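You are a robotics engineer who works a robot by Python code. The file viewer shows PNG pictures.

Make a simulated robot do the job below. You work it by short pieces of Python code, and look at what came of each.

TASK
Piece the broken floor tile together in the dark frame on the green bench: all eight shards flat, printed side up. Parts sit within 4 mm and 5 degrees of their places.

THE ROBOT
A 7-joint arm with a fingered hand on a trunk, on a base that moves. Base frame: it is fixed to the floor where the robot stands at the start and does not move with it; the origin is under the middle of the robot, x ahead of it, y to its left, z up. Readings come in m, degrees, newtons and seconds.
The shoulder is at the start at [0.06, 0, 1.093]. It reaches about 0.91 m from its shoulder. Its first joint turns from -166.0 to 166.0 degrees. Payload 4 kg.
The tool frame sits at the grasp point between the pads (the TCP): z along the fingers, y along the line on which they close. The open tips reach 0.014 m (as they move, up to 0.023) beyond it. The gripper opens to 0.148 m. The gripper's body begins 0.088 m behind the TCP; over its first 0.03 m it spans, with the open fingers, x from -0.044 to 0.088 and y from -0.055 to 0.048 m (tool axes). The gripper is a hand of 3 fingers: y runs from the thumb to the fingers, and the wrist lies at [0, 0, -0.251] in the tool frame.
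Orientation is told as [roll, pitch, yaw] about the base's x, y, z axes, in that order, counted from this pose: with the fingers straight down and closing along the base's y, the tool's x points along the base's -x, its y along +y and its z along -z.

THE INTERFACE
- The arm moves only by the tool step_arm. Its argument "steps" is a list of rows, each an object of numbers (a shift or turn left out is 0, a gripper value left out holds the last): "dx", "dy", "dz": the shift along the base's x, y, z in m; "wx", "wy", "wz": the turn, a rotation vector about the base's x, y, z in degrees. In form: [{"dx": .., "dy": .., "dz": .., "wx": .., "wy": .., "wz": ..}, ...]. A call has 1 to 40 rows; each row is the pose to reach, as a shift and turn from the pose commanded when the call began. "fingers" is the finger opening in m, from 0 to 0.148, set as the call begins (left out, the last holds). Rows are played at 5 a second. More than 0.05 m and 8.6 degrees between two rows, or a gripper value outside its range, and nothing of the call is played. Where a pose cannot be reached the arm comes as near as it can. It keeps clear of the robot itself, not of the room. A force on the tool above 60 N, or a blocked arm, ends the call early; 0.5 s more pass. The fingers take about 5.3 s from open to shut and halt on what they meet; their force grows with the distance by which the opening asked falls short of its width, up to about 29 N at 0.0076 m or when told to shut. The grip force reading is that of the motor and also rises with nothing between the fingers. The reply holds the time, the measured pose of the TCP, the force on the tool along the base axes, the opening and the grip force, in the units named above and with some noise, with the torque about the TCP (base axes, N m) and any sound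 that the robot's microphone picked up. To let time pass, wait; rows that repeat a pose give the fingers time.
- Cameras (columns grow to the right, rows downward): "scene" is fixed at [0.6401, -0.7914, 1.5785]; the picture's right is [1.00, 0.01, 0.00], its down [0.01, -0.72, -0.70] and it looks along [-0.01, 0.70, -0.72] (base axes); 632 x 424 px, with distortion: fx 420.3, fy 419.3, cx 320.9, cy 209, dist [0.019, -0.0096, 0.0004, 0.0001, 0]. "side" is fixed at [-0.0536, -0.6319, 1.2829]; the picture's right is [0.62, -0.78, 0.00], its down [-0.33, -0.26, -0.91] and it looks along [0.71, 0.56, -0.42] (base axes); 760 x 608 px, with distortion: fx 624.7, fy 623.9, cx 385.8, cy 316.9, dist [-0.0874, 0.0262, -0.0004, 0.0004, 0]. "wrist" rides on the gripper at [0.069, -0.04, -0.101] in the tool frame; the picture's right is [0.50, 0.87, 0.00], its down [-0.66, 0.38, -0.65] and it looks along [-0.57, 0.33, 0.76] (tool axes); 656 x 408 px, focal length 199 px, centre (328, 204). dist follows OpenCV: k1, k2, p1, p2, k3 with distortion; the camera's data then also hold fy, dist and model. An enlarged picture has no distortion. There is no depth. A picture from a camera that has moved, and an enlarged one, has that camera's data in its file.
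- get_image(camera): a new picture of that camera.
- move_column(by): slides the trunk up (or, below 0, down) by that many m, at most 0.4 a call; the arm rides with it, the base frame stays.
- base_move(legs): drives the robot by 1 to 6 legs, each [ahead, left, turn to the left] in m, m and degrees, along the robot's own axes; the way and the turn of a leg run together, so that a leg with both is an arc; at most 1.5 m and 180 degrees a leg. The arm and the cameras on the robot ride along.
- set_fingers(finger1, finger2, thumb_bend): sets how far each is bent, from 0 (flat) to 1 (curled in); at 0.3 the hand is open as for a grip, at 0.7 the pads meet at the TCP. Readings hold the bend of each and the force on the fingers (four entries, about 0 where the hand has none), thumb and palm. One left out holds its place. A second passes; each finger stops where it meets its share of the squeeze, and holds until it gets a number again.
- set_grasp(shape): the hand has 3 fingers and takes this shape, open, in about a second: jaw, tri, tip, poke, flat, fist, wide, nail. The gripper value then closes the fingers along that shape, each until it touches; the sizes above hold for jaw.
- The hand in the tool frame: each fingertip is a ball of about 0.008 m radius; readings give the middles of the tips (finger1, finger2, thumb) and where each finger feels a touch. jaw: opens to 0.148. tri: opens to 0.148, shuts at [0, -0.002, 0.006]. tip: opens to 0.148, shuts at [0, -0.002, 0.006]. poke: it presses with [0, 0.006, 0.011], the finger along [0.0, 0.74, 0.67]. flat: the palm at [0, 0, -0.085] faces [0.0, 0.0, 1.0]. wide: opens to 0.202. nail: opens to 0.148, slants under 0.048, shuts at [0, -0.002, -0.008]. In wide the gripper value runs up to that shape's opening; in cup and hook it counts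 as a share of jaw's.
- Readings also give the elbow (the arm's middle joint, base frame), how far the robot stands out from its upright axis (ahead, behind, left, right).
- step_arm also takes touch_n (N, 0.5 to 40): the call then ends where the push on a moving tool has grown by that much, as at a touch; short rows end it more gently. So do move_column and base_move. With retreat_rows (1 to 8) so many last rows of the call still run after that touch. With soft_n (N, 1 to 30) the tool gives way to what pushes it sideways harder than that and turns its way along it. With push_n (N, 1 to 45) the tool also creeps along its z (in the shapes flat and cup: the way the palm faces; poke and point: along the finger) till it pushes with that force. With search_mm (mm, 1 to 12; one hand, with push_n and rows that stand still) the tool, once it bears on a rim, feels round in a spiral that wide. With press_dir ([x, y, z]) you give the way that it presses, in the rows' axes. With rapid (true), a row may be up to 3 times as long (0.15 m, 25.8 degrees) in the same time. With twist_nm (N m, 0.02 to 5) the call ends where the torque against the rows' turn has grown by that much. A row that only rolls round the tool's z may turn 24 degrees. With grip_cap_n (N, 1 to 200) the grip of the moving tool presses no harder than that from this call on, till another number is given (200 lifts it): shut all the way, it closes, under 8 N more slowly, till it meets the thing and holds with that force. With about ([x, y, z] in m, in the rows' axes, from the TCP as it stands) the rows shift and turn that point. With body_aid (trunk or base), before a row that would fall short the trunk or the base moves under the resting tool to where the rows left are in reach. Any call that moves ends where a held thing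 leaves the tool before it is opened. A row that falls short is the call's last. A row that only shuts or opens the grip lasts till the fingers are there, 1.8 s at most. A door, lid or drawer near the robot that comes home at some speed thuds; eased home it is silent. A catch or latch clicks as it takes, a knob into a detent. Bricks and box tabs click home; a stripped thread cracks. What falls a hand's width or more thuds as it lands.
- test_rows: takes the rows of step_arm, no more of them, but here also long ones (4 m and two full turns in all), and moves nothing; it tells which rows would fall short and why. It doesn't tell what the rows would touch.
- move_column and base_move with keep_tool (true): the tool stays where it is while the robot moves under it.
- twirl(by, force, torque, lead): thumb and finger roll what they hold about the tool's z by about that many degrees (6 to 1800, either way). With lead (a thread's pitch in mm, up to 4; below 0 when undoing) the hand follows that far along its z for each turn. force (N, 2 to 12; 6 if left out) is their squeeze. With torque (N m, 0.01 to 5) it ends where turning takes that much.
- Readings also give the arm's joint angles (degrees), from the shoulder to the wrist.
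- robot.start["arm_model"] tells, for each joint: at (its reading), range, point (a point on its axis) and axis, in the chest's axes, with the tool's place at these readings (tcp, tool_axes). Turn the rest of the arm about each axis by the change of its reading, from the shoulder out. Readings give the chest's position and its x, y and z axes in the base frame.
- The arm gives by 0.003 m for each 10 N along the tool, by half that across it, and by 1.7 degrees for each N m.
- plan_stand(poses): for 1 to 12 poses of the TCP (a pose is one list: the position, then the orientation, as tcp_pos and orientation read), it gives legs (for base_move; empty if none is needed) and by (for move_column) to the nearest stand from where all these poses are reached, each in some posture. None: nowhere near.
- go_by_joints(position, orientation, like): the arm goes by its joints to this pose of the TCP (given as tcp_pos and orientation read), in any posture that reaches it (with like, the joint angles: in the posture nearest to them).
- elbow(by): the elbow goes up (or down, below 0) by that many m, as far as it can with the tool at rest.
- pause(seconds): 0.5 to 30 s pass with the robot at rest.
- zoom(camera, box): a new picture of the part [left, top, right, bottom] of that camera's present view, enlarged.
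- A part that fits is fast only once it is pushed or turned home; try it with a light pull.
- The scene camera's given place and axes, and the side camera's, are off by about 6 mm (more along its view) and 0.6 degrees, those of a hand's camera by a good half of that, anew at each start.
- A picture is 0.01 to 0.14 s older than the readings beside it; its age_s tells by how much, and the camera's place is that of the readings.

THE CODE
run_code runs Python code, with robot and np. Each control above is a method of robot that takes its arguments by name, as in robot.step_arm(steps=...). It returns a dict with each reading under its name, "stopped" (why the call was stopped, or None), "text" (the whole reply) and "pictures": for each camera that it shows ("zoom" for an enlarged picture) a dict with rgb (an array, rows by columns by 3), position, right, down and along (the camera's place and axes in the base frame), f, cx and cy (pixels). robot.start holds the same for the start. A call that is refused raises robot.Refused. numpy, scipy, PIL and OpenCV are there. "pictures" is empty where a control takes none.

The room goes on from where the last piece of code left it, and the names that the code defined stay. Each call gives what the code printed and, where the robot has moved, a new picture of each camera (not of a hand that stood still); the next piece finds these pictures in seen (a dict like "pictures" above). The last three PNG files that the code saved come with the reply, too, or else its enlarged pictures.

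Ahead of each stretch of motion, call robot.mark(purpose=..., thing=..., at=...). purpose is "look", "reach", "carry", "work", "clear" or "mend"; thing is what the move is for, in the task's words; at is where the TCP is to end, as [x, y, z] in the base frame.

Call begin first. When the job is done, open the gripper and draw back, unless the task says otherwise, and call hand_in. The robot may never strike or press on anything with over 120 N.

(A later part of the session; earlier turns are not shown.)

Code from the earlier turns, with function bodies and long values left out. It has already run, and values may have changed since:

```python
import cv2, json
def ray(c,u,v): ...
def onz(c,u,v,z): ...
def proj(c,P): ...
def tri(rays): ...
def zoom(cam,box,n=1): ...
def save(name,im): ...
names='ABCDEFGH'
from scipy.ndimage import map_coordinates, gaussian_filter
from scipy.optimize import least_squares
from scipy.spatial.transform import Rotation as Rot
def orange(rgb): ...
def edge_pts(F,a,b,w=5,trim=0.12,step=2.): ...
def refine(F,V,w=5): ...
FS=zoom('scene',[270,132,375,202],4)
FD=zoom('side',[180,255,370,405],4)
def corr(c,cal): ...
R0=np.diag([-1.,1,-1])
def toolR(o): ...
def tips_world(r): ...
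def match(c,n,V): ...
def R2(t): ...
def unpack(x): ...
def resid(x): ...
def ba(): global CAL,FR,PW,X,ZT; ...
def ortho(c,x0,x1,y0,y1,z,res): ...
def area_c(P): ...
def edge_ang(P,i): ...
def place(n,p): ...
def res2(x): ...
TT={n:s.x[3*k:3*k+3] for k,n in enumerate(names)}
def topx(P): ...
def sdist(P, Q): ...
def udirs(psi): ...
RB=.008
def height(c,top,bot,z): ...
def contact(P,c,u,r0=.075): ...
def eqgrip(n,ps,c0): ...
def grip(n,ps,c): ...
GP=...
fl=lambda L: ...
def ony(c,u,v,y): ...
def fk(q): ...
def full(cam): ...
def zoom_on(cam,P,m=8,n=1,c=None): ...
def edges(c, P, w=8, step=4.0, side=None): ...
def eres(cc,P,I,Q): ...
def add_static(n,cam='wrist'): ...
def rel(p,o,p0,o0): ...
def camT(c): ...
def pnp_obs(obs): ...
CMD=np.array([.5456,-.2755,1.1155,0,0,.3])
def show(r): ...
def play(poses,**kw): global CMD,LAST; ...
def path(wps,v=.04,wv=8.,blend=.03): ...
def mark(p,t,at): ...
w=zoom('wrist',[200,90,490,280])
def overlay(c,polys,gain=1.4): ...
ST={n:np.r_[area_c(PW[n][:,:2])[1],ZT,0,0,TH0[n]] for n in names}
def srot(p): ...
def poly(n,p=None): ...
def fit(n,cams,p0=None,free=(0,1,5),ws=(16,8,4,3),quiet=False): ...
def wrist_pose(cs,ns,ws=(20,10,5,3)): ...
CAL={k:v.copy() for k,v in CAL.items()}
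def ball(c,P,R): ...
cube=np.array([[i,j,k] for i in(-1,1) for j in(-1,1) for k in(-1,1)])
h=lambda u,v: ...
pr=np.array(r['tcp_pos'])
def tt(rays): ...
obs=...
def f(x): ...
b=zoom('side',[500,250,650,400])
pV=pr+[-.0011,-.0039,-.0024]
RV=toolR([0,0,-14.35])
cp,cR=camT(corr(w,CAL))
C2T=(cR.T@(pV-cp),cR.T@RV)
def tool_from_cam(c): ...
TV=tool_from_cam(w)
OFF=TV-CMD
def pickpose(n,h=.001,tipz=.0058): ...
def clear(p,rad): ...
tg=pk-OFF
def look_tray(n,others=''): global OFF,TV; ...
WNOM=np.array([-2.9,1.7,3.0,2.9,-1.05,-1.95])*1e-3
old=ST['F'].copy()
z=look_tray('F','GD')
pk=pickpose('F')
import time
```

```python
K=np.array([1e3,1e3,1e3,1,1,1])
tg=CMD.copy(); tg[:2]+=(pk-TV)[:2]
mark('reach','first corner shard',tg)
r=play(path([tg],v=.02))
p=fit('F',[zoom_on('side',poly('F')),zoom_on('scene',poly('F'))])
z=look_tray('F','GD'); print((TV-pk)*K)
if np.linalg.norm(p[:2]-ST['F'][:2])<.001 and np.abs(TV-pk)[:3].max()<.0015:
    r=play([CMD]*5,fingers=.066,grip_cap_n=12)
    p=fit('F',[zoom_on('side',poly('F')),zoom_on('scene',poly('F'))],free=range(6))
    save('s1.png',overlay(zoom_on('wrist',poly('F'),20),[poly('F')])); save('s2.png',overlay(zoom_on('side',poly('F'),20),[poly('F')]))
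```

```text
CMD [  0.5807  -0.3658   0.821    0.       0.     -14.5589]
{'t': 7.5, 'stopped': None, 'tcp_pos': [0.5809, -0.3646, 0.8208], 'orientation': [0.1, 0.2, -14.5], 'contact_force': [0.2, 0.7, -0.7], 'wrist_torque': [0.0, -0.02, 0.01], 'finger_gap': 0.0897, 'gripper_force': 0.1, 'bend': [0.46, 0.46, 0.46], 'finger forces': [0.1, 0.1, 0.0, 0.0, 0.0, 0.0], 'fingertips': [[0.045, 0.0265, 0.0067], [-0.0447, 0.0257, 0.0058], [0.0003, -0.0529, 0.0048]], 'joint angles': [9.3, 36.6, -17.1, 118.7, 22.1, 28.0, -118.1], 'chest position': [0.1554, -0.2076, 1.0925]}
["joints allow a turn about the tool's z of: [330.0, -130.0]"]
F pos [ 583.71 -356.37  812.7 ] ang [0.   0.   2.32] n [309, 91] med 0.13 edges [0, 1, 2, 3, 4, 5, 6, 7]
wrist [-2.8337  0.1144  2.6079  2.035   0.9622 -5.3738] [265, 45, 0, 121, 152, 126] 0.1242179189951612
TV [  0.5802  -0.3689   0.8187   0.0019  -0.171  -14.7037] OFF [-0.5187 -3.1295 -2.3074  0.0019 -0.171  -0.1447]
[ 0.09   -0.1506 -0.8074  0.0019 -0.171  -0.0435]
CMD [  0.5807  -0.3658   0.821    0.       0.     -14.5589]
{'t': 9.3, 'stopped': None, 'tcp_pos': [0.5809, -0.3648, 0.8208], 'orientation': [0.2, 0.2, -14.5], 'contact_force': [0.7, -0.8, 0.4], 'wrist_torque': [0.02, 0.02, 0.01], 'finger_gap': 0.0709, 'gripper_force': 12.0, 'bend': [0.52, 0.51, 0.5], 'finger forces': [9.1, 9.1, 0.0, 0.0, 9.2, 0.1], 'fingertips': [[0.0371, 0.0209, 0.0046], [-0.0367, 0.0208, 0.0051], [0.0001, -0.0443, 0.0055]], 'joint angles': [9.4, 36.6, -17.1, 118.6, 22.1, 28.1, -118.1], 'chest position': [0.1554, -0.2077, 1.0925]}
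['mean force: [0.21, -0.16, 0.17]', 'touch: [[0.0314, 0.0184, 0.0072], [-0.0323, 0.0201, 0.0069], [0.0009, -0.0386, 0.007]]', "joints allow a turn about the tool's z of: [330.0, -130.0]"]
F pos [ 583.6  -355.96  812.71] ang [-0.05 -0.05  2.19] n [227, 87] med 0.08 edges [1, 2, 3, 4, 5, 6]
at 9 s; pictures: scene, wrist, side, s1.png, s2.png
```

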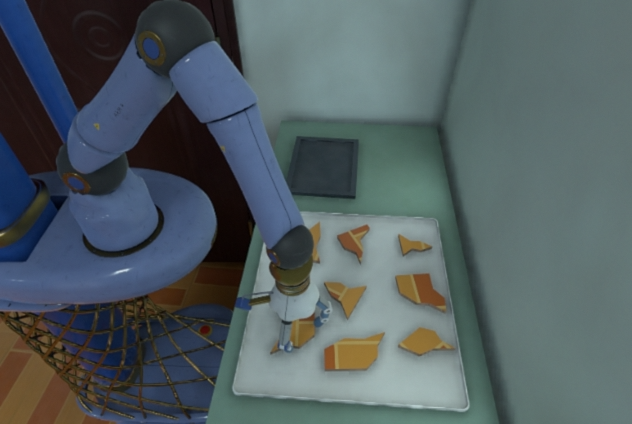

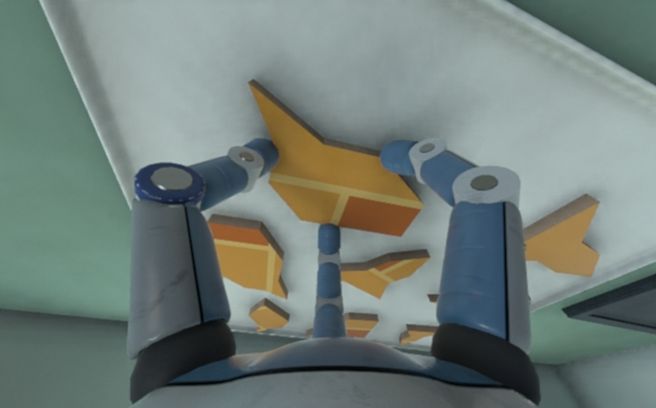

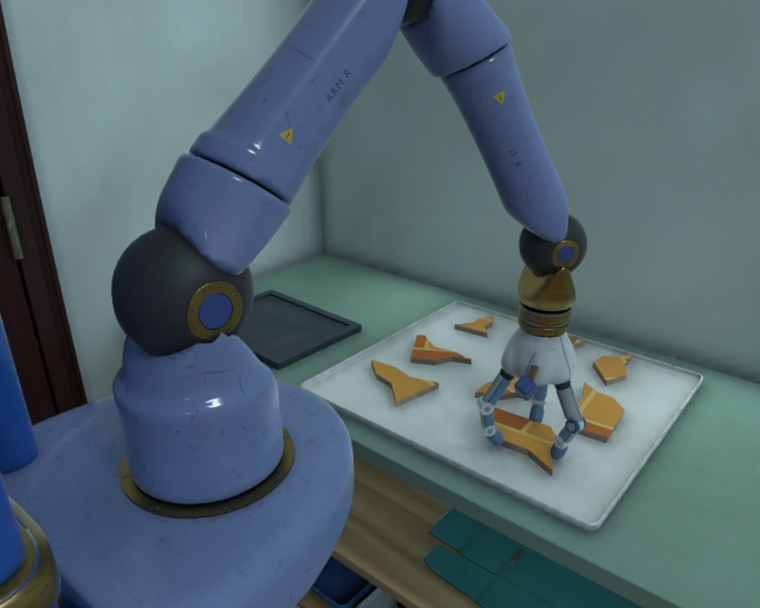

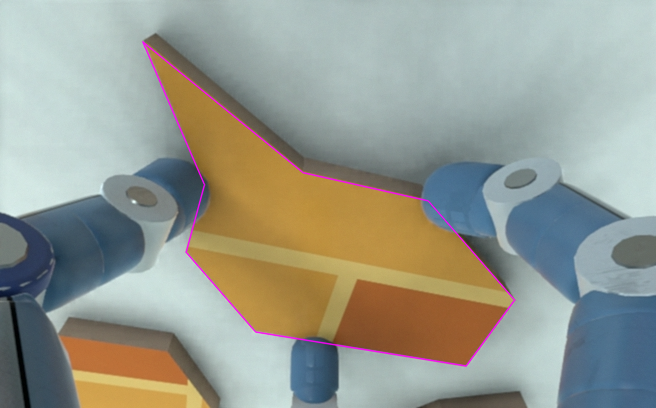

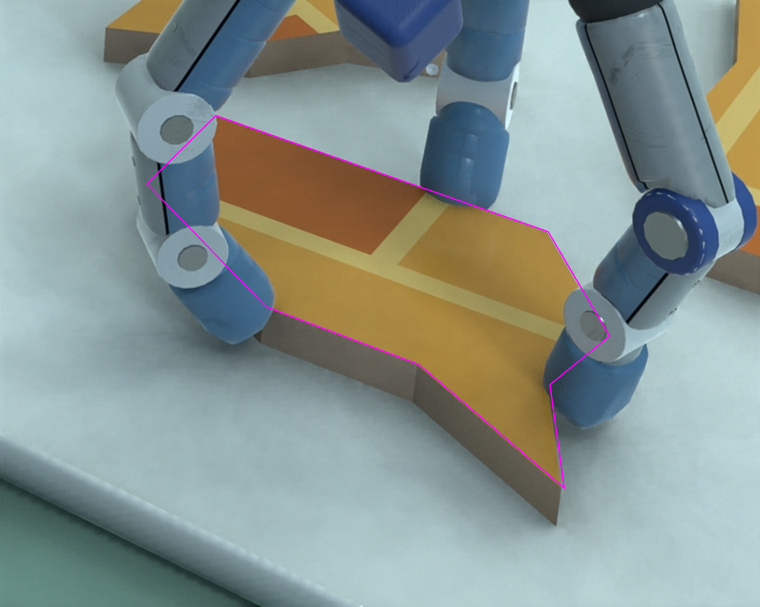

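```python
ST['F']=p.copy()
ZF=.8170   # printed face when lying in the frame (to be measured)
DT={n:np.zeros(3) for n in names}
def goal(n,dz=0):
    t=TT[n]+DT[n]; return np.r_[FR[:2]+R2(FR[2])@t[:2],ZF+dz,0,0,FR[2]+t[2]]
def cmd_for(n,g,level=True):
    # command that takes the held shard from ST[n] to pose g
    dR=srot(g)@srot(ST[n]).T if level else Rot.from_rotvec([0,0,g[5]-ST[n][5]]).as_matrix()
    pt=CMD[:3]+OFF[:3]; p=g[:3]+dR@(pt-ST[n][:3])-OFF[:3]
    o=Rot.from_matrix(dR@toolR(CMD[3:])@R0.T).as_euler('xyz',degrees=True); o[2]+=360*np.round((CMD[5]+np.degrees(g[5]-ST[n][5])-o[2])/360)
    return np.r_[p,o]
def up(p,z): q=np.array(p,float); q[2]=z; return q
g=goal('F',.012); tg=cmd_for('F',g,False); tg[0]-=.002
mark('carry','first corner shard',tg-[0,0,.012,0,0,0])
r=play(path([up(CMD,.885),up(tg,.885),tg],v=.04,blend=.04))
ST['F']=g
a=zoom_on('side',poly('F'),15);b=zoom_on('scene',poly('F'),15);z=zoom_on('wrist',poly('F'),40)
for k,c in enumerate((a,b,z)): save(f's{k+1}.png',overlay(c,[poly('F'),PW['fi'],PW['fo']],1.8))
```

```text
CMD [  0.5835  -0.3528   0.8737   0.1      0.     -14.6   ]
{'t': 10.4, 'stopped': 'stopped in row 4: the held thing left the tool; the commanded pose is now the measured one', 'tcp_pos': [0.5835, -0.3528, 0.8737], 'orientation': [0.1, 0.0, -14.6], 'contact_force': [0.8, 0.4, -1.1], 'wrist_torque': [-0.03, 0.0, -0.02], 'finger_gap': 0.0664, 'gripper_force': 0.1, 'bend': [0.52, 0.52, 0.52], 'finger forces': [0.1, 0.0, 0.1, 0.1, 0.1, 0.0], 'fingertips': [[0.0348, 0.0197, 0.0059], [-0.0343, 0.0199, 0.0056], [0.0001, -0.0408, 0.0055]], 'joint angles': [4.5, 28.9, -20.7, 119.2, 17.6, 34.8, -112.5], 'chest position': [0.1557, -0.2078, 1.0925]}
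["joints allow a turn about the tool's z of: [330.0, -130.0]", 'stopped in row 4: the held thing left the tool; the commanded pose is now the measured one']
at 10 s; pictures: scene, wrist, side, s1.png, s2.png, s3.png
```

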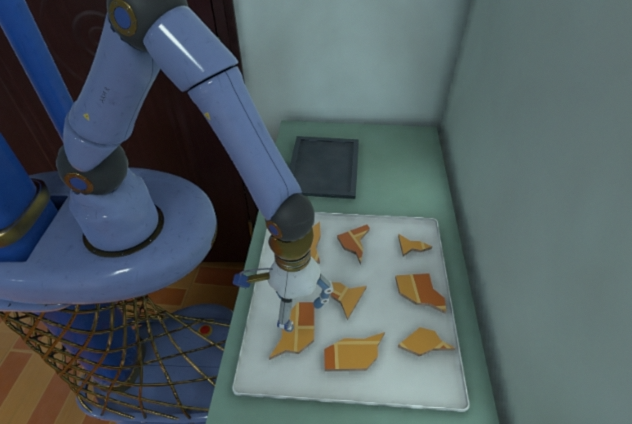

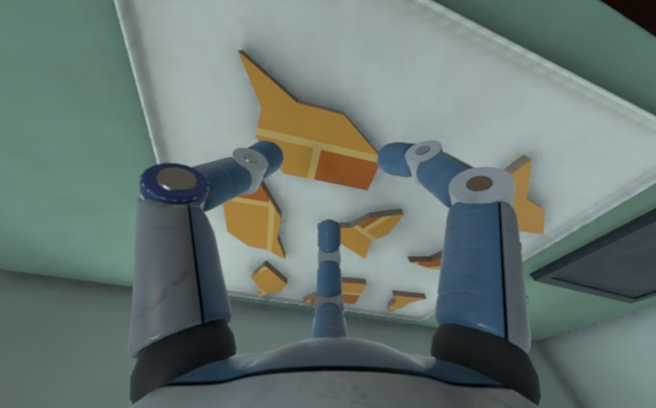

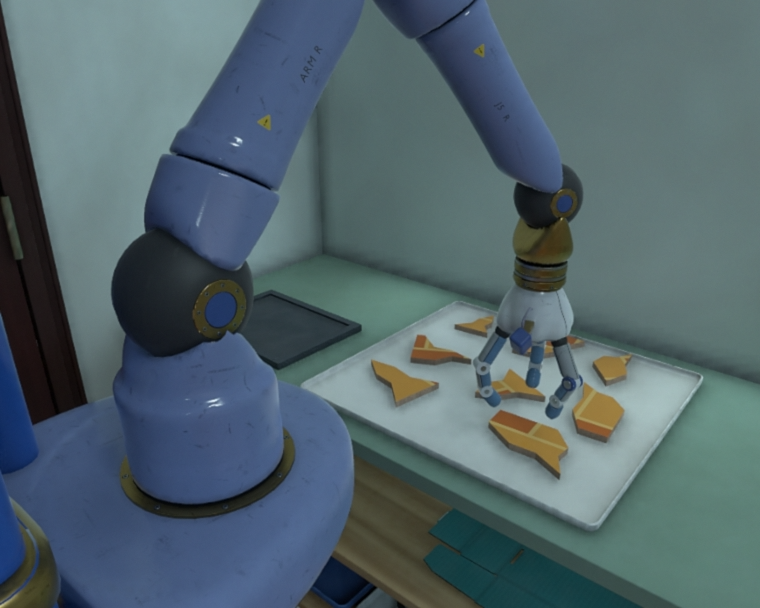

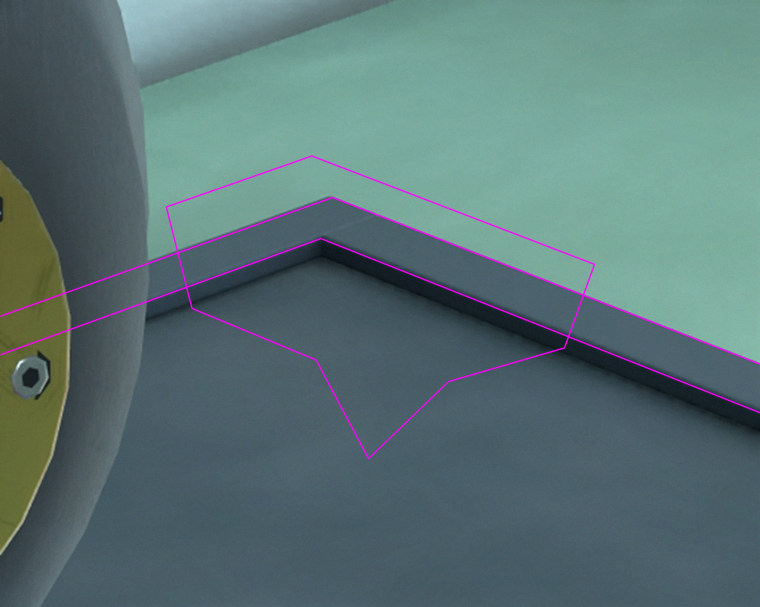

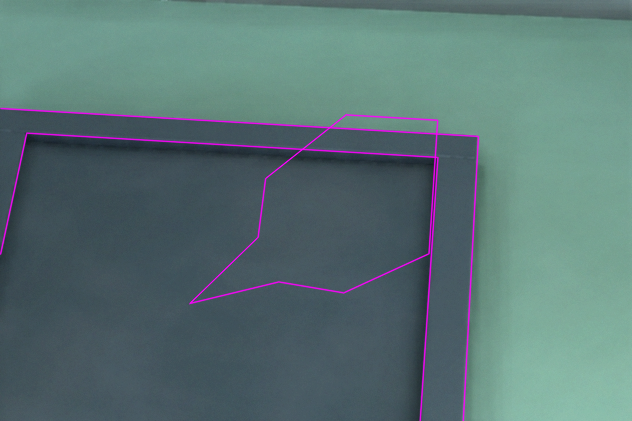

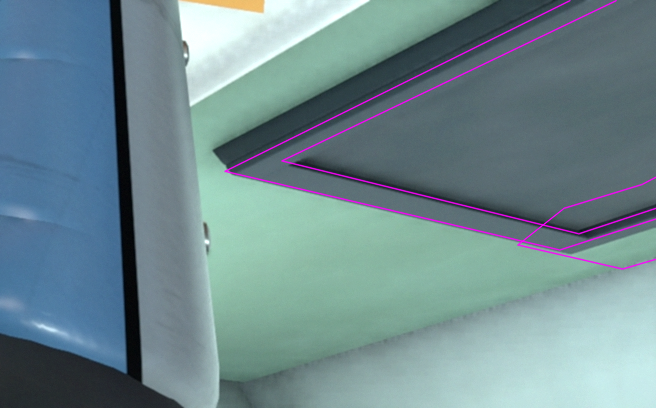

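```python
ST['F']=p.copy(); ST['F'][:2]+=[-.003,-.005]
ST['F']=fit('F',[zoom_on('side',poly('F'),15),zoom_on('scene',poly('F'),15)],ws=(30,16,8,4,3)); print((ST['F']-p)*1e3)
z=look_tray('F','GD')
pk=pickpose('F'); tg=pk-OFF*[1,1,1,0,0,1]; print(tg)
if np.abs(OFF[:3]).max()<.005 and np.abs(OFF[3:]).max()<.5:
    mark('mend','first corner shard',tg)
    r=play(path([tg+[0,0,.02,0,0,0],tg],v=.015,blend=.012),fingers=.086)
    z=look_tray('F','GD'); print((TV-pk)*K); b0=CMD.copy()
    r=play([b0-[0,0,.0007*k,0,0,0] for k in range(1,11)],touch_n=2)
    z=look_tray('F','GD'); print((TV-pk)*K)
    save('s1.png',overlay(zoom_on('side',poly('F'),20),[poly('F')]))
```

```text
F pos [ 582.79 -366.47  812.71] ang [-0.05 -0.05  1.91] n [301, 157] med 0.1 edges [0, 1, 2, 3, 4, 5, 6, 7]
[ -0.8186 -10.5074   0.       0.       0.      -4.8713]
wrist [-3.4575 -0.675   3.3425  3.0078 -0.1043 -4.8273] [220, 6, 0, 82, 123, 112] 0.10761835358996327
TV [  0.5823  -0.3569   0.8715  -0.0436  -0.2484 -14.7049] OFF [-1.2204 -4.1378 -2.2217 -0.1436 -0.2484 -0.1049]
[  0.5803  -0.3748   0.8217   0.       0.     -14.983 ]
CMD [  0.5803  -0.3748   0.8217   0.       0.     -14.983 ]
{'t': 12.3, 'stopped': None, 'tcp_pos': [0.5813, -0.374, 0.8225], 'orientation': [0.2, 0.1, -15.0], 'contact_force': [0.2, -0.1, 0.5], 'wrist_torque': [-0.03, 0.0, 0.0], 'finger_gap': 0.0852, 'gripper_force': 0.0, 'bend': [0.47, 0.47, 0.47], 'finger forces': [0.0, 0.0, 0.0, 0.0, 0.1, 0.0], 'fingertips': [[0.0437, 0.0247, 0.0062], [-0.0432, 0.0247, 0.0056], [-0.0005, -0.051, 0.0056]], 'joint angles': [11.3, 36.6, -16.3, 117.9, 20.9, 28.4, -117.8], 'chest position': [0.1554, -0.2077, 1.0925]}
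["joints allow a turn about the tool's z of: [330.0, -130.0]"]
wrist [-2.814   1.5209  2.4699  1.0795 -0.4902 -3.9236] [266, 44, 0, 109, 151, 140] 0.1204463642383644
TV [  0.5801  -0.3787   0.8203  -0.0219  -0.2341 -15.1498] OFF [-0.2096 -3.923  -1.4612 -0.0219 -0.2341 -0.1668]
[ 1.0108  0.2148  0.7605 -0.0219 -0.2341 -0.0619]
CMD [  0.5797  -0.3749   0.8186   0.3      0.1    -15.1   ]
{'t': 14.1, 'stopped': "stopped in row 7: the force on the tool changed by as much as was asked; the commanded pose now lies on the row's line, as far along as the tool got", 'tcp_pos': [0.5797, -0.3749, 0.8186], 'orientation': [0.3, 0.1, -15.1], 'contact_force': [-0.6, 0.7, 2.1], 'wrist_torque': [-0.02, -0.02, 0.02], 'finger_gap': 0.0852, 'gripper_force': 0.3, 'bend': [0.47, 0.47, 0.47], 'finger forces': [0.1, 0.6, 0.0, 0.1, 0.0, 0.0], 'fingertips': [[0.0437, 0.0247, 0.0062], [-0.0432, 0.0247, 0.0056], [-0.0005, -0.051, 0.0056]], 'joint angles': [11.7, 37.0, -16.0, 118.1, 21.1, 27.8, -118.1], 'chest position': [0.1554, -0.2077, 1.0925]}
['touch: [-, [-0.0461, 0.025, 0.0156], -]', "joints allow a turn about the tool's z of: [330.0, -130.0]", "stopped in row 7: the force on the tool changed by as much as was asked; the commanded pose now lies on the row's line, as far along as the tool got"]
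wrist [-4.8342  0.0253  2.4071 -0.0487 -0.6591 -5.1454] [265, 37, 0, 119, 150, 137] 0.12022949215126967
TV [  0.5792  -0.3783   0.8164   0.0111  -0.2715 -15.1559] OFF [-0.5462 -3.406  -2.2058 -0.2889 -0.3715 -0.0559]
[ 0.0748  0.5931 -3.1151  0.0111 -0.2715 -0.068 ]
at 14 s; pictures: scene, wrist, side, s1.png
```

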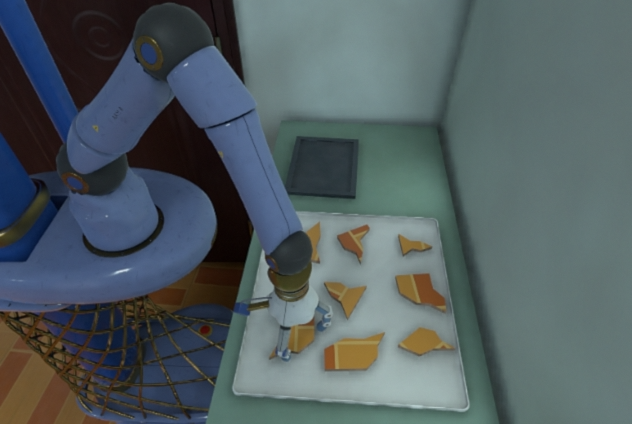

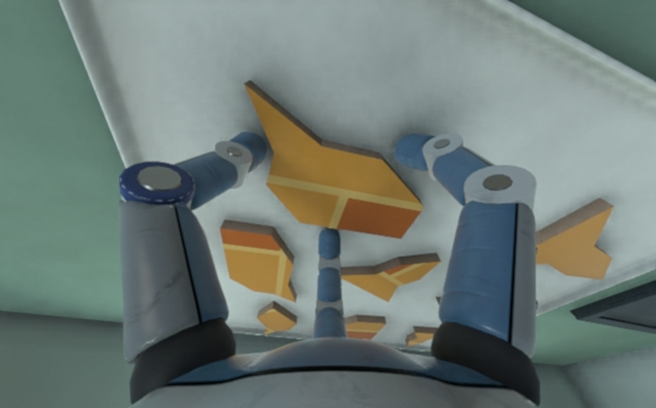

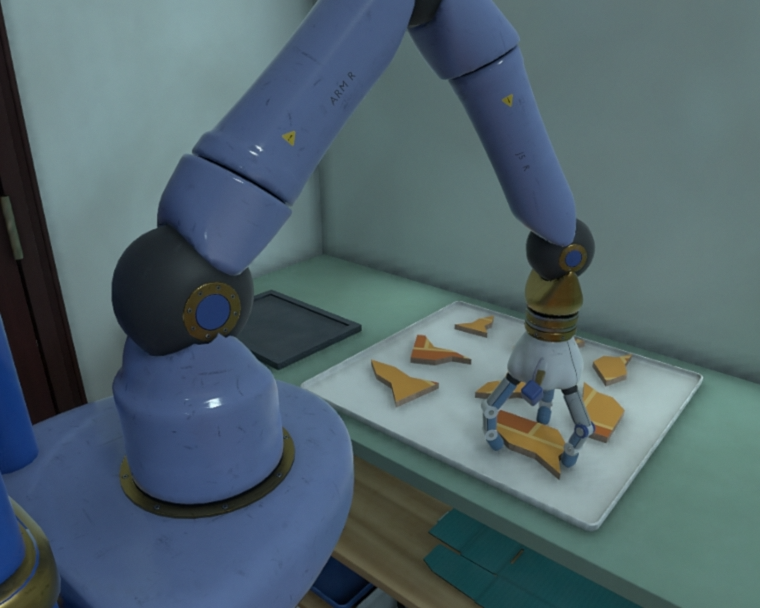

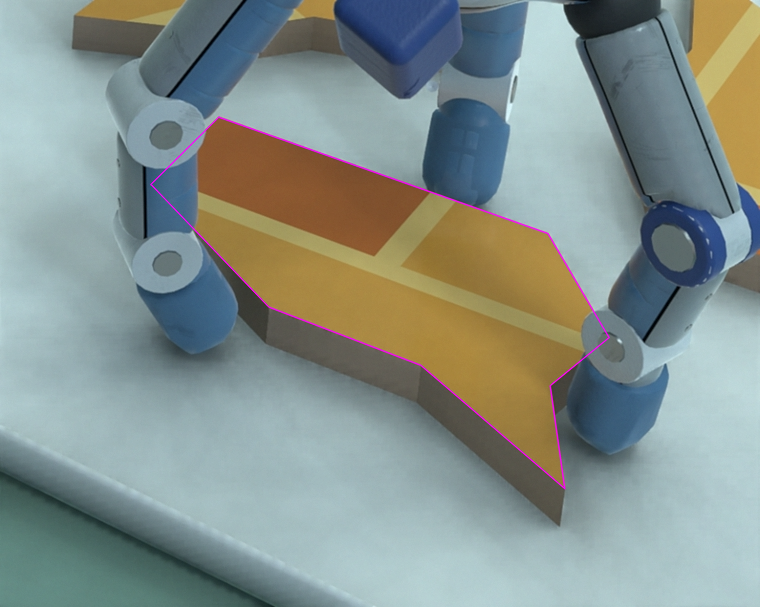

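```python
def meas(n,cams=('side','scene'),free=range(6),ws=(16,8,4,3)):
    cs=[zoom_on(c,poly(n),12) for c in cams]; ST[n]=fit(n,cs,free=free,ws=ws); return cs
def tinfo(r):
    ln=[l for l in r['text'].split('\n') if l.startswith('touch')]
    if not ln: return
    T=eval(ln[0][6:].replace('-,','None,').replace('-]','None]'))
    for t,f in zip(T,r['fingertips']):
        if t is not None: print('  tip r %.1f z %.1f  touch dr %.1f z %.1f'%(np.hypot(*f[:2])*1e3,f[2]*1e3,(np.hypot(*t[:2])-np.hypot(*f[:2]))*1e3,t[2]*1e3))
b0=CMD+[0,0,.0004,0,0,0]
r=play([b0]*5,fingers=.060,grip_cap_n=8); tinfo(r)
cs=meas('F'); save('s1.png',overlay(cs[0],[poly('F')]))
c=zoom_on('side',tips_world(r)[0]+cube*.014,2); save('s2.png',c['rgb']*1.5)
c=zoom_on('wrist',tips_world(r)[1]+cube*.014,2); save('s3.png',c['rgb']*1.5)
```

```text
CMD [  0.5797  -0.3749   0.819    0.3      0.1    -15.1   ]
{'t': 15.6, 'stopped': None, 'tcp_pos': [0.5798, -0.3753, 0.819], 'orientation': [0.3, 0.1, -15.0], 'contact_force': [-0.5, -0.6, 0.4], 'wrist_torque': [0.04, -0.03, 0.01], 'finger_gap': 0.0701, 'gripper_force': 8.0, 'bend': [0.51, 0.51, 0.51], 'finger forces': [7.9, 8.2, 0.1, 0.0, 7.1, 0.0], 'fingertips': [[0.0373, 0.0212, 0.0062], [-0.0377, 0.0222, 0.0057], [0.0, -0.043, 0.0069]], 'joint angles': [11.8, 37.0, -16.0, 118.0, 21.0, 27.9, -118.1], 'chest position': [0.1554, -0.2077, 1.0925]}
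['mean force: [-0.37, 0.18, 0.55]', 'touch: [[0.0331, 0.0202, 0.0074], [-0.0331, 0.0202, 0.0073], [0.001, -0.0372, 0.0064]]', "joints allow a turn about the tool's z of: [330.0, -130.0]"]
  tip r 42.9 z 6.2  touch dr -4.1 z 7.4
  tip r 43.8 z 5.7  touch dr -5.0 z 7.3
  tip r 43.0 z 6.9  touch dr -5.8 z 6.4
F pos [ 582.97 -364.91  812.77] ang [-0.05 -0.04  1.73] n [210, 76] med 0.07 edges [1, 2, 3, 4, 5, 6]
at 16 s; pictures: scene, wrist, side, s1.png, s2.png, s3.png
```

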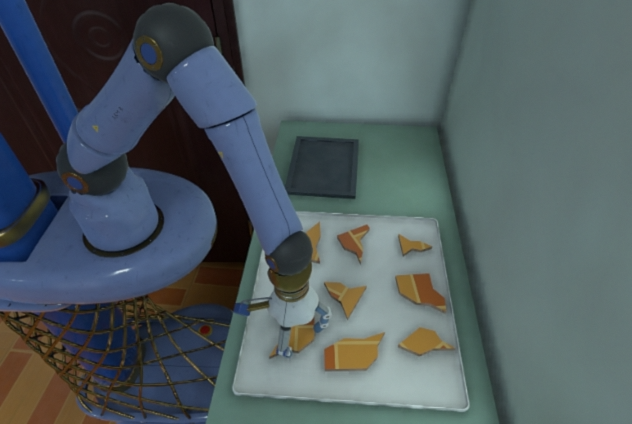

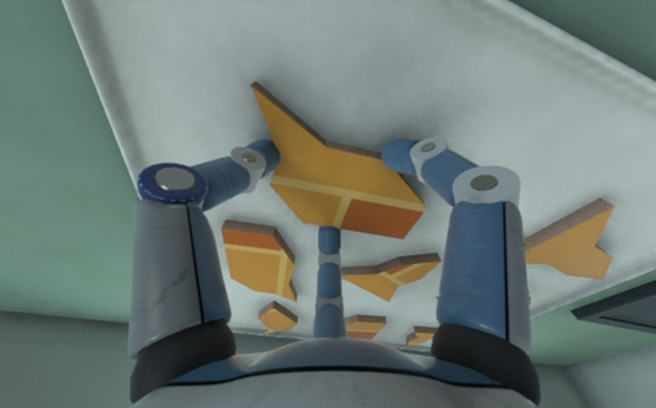

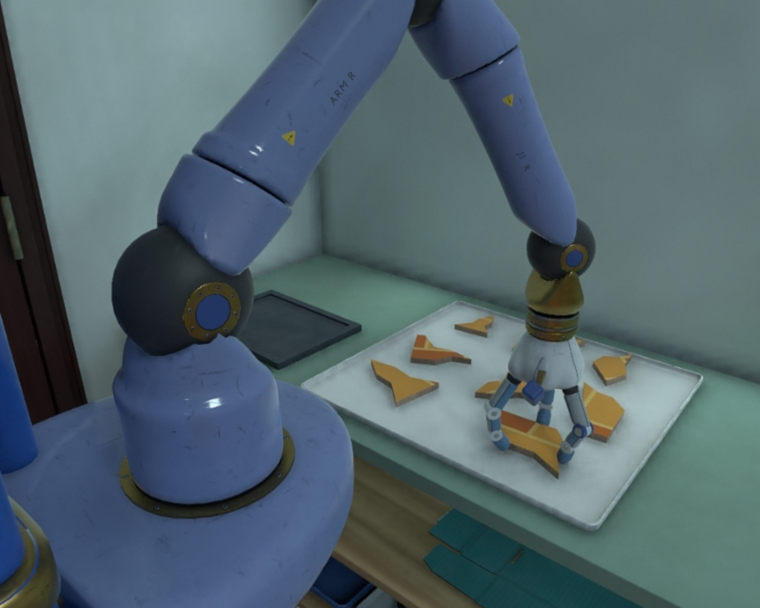

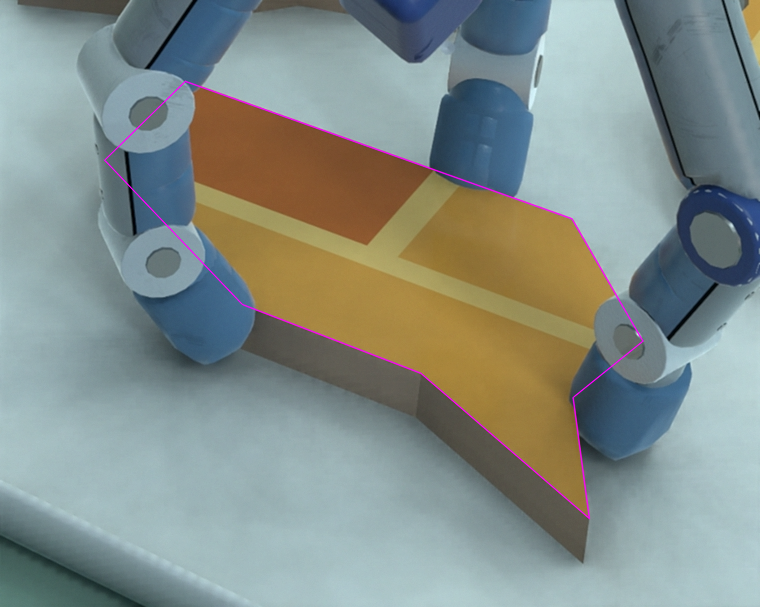

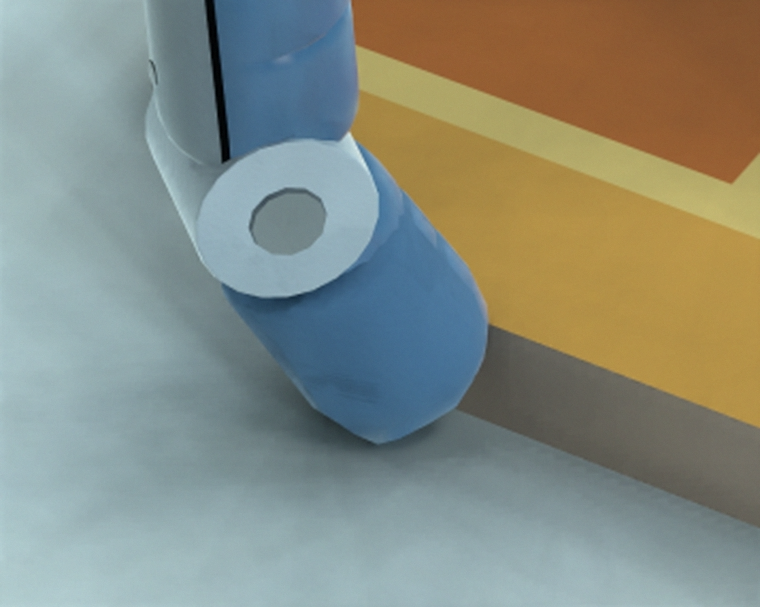

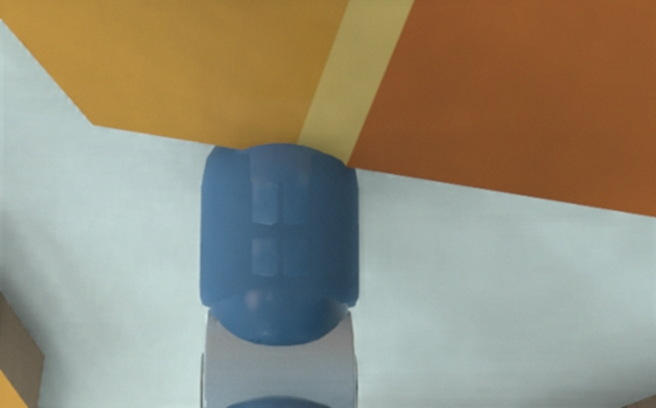

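```python
mark('carry','first corner shard',[.668,.195,.824])
b0=CMD.copy(); s0=ST['F'].copy()
r=play([b0+[0,0,d,0,0,0] for d in (.002,.006,.012,.018)]); tinfo(r)
ST['F'][2]+=.018
cs=meas('F',ws=(30,16,8,4,3)); print((ST['F']-s0)*1e3); save('s1.png',overlay(cs[0],[poly('F')]))
```

```text
CMD [  0.5797  -0.3749   0.837    0.3      0.1    -15.1   ]
{'t': 16.8, 'stopped': None, 'tcp_pos': [0.5797, -0.3747, 0.8368], 'orientation': [0.2, 0.1, -15.1], 'contact_force': [0.3, 0.1, -1.5], 'wrist_torque': [-0.02, -0.02, -0.02], 'finger_gap': 0.07, 'gripper_force': 7.8, 'bend': [0.51, 0.51, 0.51], 'finger forces': [7.7, 7.6, 0.0, 0.0, 6.7, 0.0], 'fingertips': [[0.0382, 0.0225, 0.0055], [-0.0377, 0.0222, 0.0057], [-0.0002, -0.0418, 0.0056]], 'joint angles': [10.5, 34.4, -17.3, 118.2, 19.6, 30.2, -116.7], 'chest position': [0.1554, -0.2076, 1.0925]}
['touch: [[0.0323, 0.02, 0.0066], [-0.0339, 0.0198, 0.006], [0.0012, -0.0366, 0.0064]]', "joints allow a turn about the tool's z of: [330.0, -130.0]"]
  tip r 44.3 z 5.5  touch dr -6.3 z 6.6
  tip r 43.8 z 5.7  touch dr -4.5 z 6.0
  tip r 41.8 z 5.6  touch dr -5.2 z 6.4
F pos [ 583.06 -364.08  830.77] ang [-0.53  0.    1.62] n [210, 80] med 0.11 edges [1, 2, 3, 4, 5, 6]
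[ 0.0952  0.8294 17.9994 -8.3086  0.7696 -1.9489]
at 17 s; pictures: scene, wrist, side, s1.png
```

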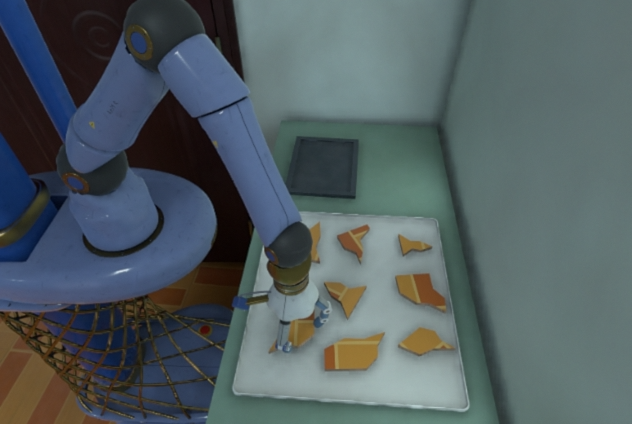

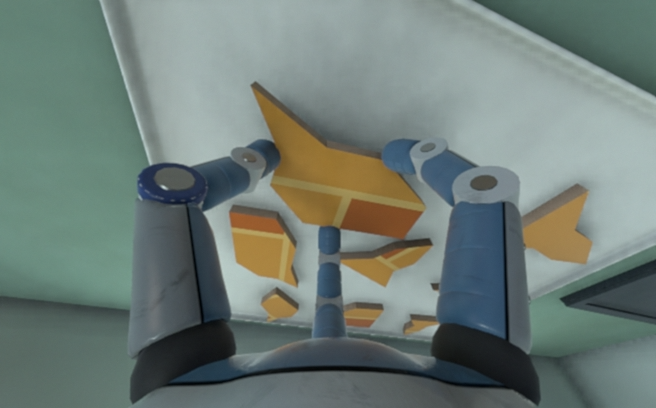

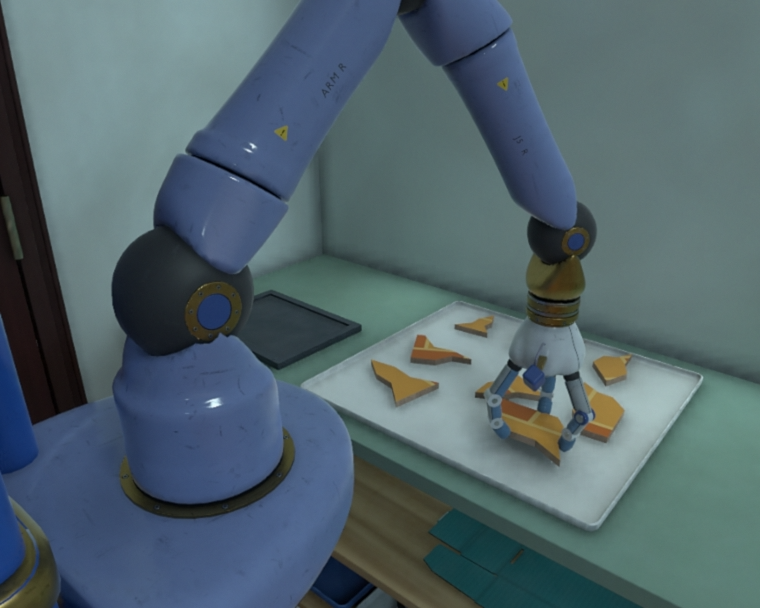

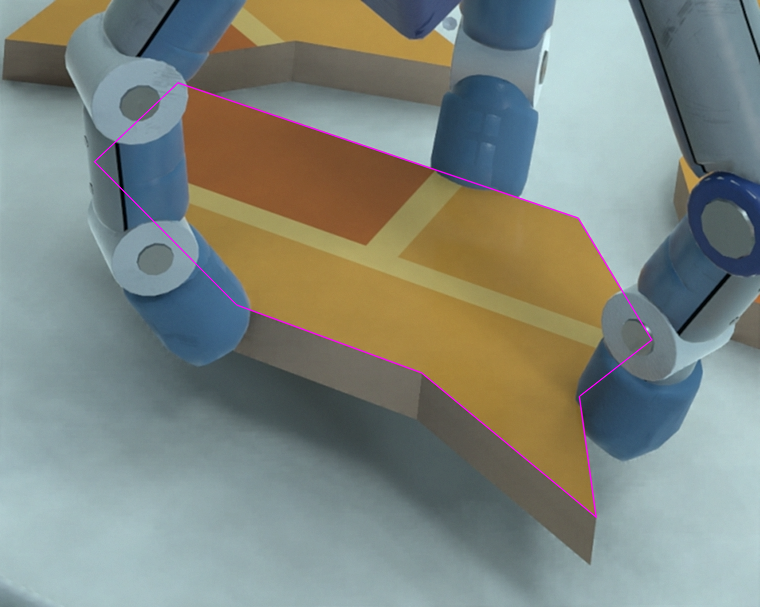

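```python
g=goal('F',.010); tg=cmd_for('F',g); tg[0]-=.002
mark('carry','first corner shard',tg-[0,0,.008,0,0,0])
r=play(path([up(CMD,.865)+[.005,.03,0,0,0,0],up(tg,.865),tg],v=.035,blend=.04)); tinfo(r)
if not r['stopped']:
    ST['F']=g.copy(); cs=meas('F',ws=(24,16,8,4,3)); print((ST['F']-g)*1e3)
    z=look_tray('F')
    z=zoom_on('wrist',poly('F'),40)
    for k,c in enumerate(cs+[z]): save(f's{k+1}.png',overlay(c,[poly('F'),PW['fi'],PW['fo']],1.8))
```

```text
CMD [  0.6675   0.1929   0.8331   0.8083   0.2357 -20.439 ]
{'t': 21.3, 'stopped': None, 'tcp_pos': [0.6681, 0.1928, 0.8327], 'orientation': [0.5, 0.2, -20.3], 'contact_force': [-0.2, -0.8, -1.9], 'wrist_torque': [-0.01, 0.05, -0.02], 'finger_gap': 0.0701, 'gripper_force': 7.8, 'bend': [0.51, 0.51, 0.51], 'finger forces': [7.8, 7.9, 0.0, 0.0, 5.9, 0.0], 'fingertips': [[0.0382, 0.0225, 0.0055], [-0.0386, 0.0235, 0.0063], [-0.0002, -0.0418, 0.0056]], 'joint angles': [-50.3, 61.5, -18.4, 62.6, 19.5, 58.4, -38.6], 'chest position': [0.1555, -0.2074, 1.0923]}
['touch: [[0.0323, 0.0212, 0.0059], [-0.0327, 0.021, 0.006], [0.0007, -0.0363, 0.006]]', "joints allow a turn about the tool's z of: [230.0, -160.0]"]
  tip r 44.3 z 5.5  touch dr -5.7 z 5.9
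  tip r 45.2 z 6.3  touch dr -6.3 z 6.0
  tip r 41.8 z 5.6  touch dr -5.5 z 6.0
F pos [675.47 207.15 826.67] ang [-0.16  0.01 -3.7 ] n [115, 129] med 0.17 edges [0, 1, 2, 3, 4, 5, 6, 7]
[ 1.2791  3.7839 -0.3291 -2.7796  0.2341  0.3983]
wrist [-0.6366  3.4633  5.9738 -1.0497  1.4047 -4.6327] [257] 0.08533646050343238
TV [  0.6703   0.1925   0.83     0.4652  -0.2444 -20.3357] OFF [ 2.768  -0.4492 -3.0482 -0.3432 -0.4801  0.1034]
at 21 s; pictures: scene, wrist, side, s1.png, s2.png, s3.png
```

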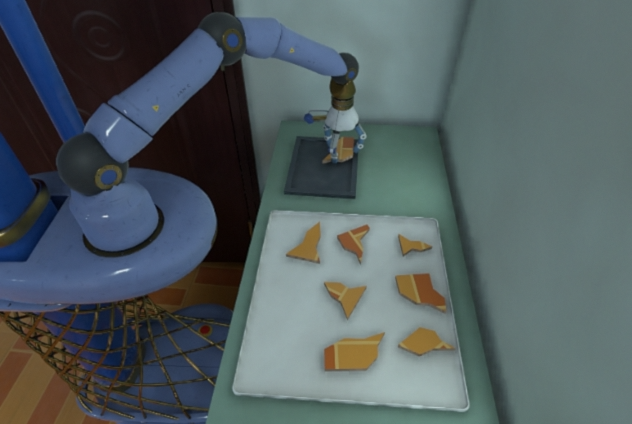

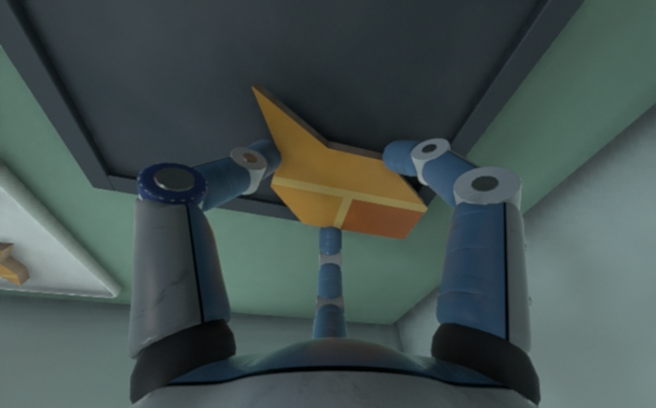

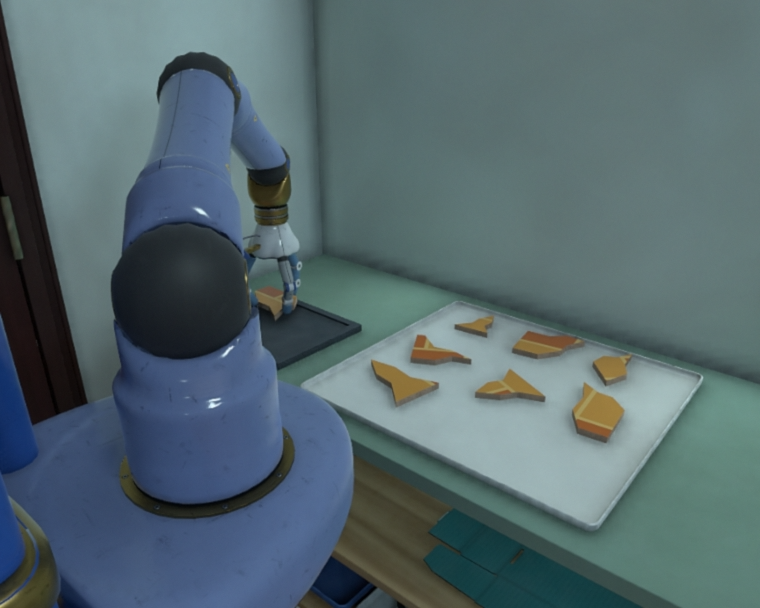

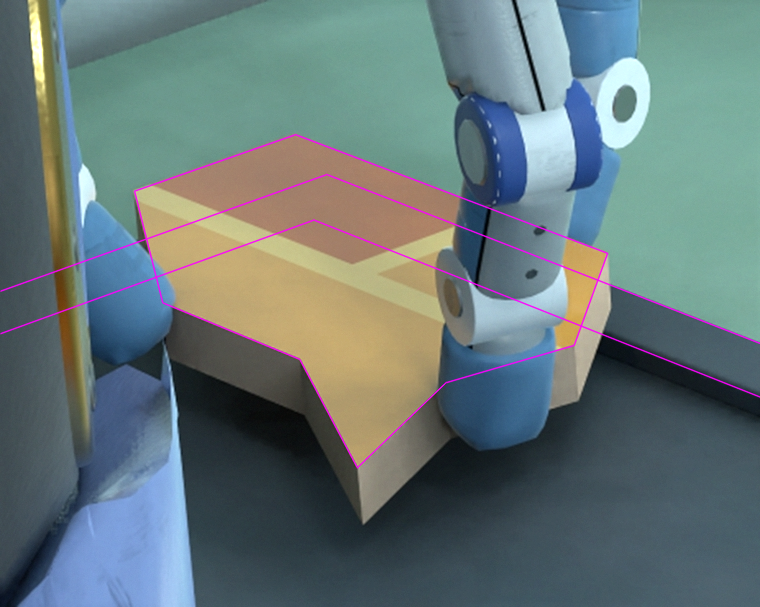

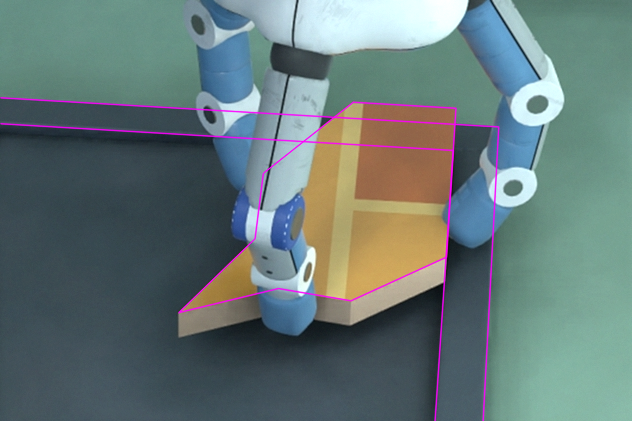

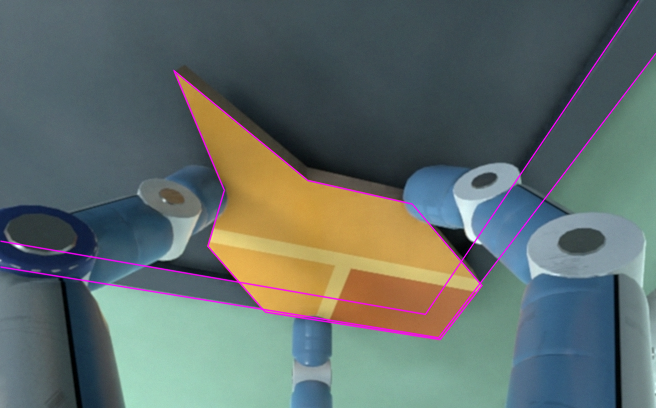

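```python
c=full('wrist')
def shift(a,b,box):
    x0,y0,x1,y1=box; f=lambda i:i[y0:y1,x0:x1].mean(2).astype(np.float32); return cv2.phaseCorrelate(f(a),f(b),cv2.createHanningWindow((x1-x0,y1-y0),cv2.CV_32F))
print(shift(robot.start['pictures']['wrist']['rgb'],c['rgb'],(180,345,480,408)),shift(robot.start['pictures']['wrist']['rgb'],seen['wrist']['rgb'],(180,345,480,408)))
def fpt(x,y,z): x,y=np.broadcast_arrays(x,y); return np.c_[np.c_[x.ravel(),y.ravel()]@R2(FR[2]).T+FR[:2],np.full(x.size,z)]
def profile(c,edge,t0,t1,z=None):
    z=z or FR[6]; o=np.arange(-.008,.021,.00005)[:,None]; t=np.linspace(t0,t1,60)[None]
    x,y={'R':(FR[3]/2+o,t),'L':(-FR[3]/2-o,t),'T':(t,FR[4]/2+o),'B':(t,-FR[4]/2-o)}[edge]
    P=fpt(x,y,z)
    if isinstance(c,str): c=zoom_on(c,P,3,n=3)
    uv=proj(corr(c,CAL),P); g=c['rgb'][...,1].astype(float)
    return map_coordinates(g,[uv[:,1],uv[:,0]],order=1).reshape(len(o),-1).mean(1)
def plot(rows,name):
    im=np.full((len(rows)*110,1160,3),255,np.uint8)
    for k in range(0,29): cv2.line(im,(k*40,0),(k*40,9999),(255,0,0) if k in(8,23) else (220,220,220),1)
    for i,(lab,v) in enumerate(rows):
        v=np.log(v+5); y=i*110+105-(v-v.min())/np.ptp(v)*100; cv2.polylines(im,[np.c_[np.arange(len(v))*2,y].astype(np.int32)],False,(0,0,0),1,cv2.LINE_AA); cv2.putText(im,lab,(5,i*110+20),0,.6,(0,0,200),1)
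    save(name,im)
rows=[('wrist T',profile('wrist','T',-.03,-.005)),('wrist R',profile('wrist','R',-.015,.01)),('wrist B',profile('wrist','B',-.02,.04))]
rows+=[('scene '+e,profile(FS,e,-.06,.06)) for e in 'TBRL']+[('side '+e,profile(FD,e,-.06,.06)) for e in 'TBRL']
plot(rows,'s1.png'); print((corr(c,CAL)['position']-np.r_[FR[:2],FR[6]]))
```

```text
((-0.04476024110556409, 0.017775891504612673), 0.8206043998400371) ((0.02302480410236285, 0.03165964577942049), 0.8008697319030762)
[-0.0287  0.0236  0.12  ]
at 21 s; pictures: s1.png
```

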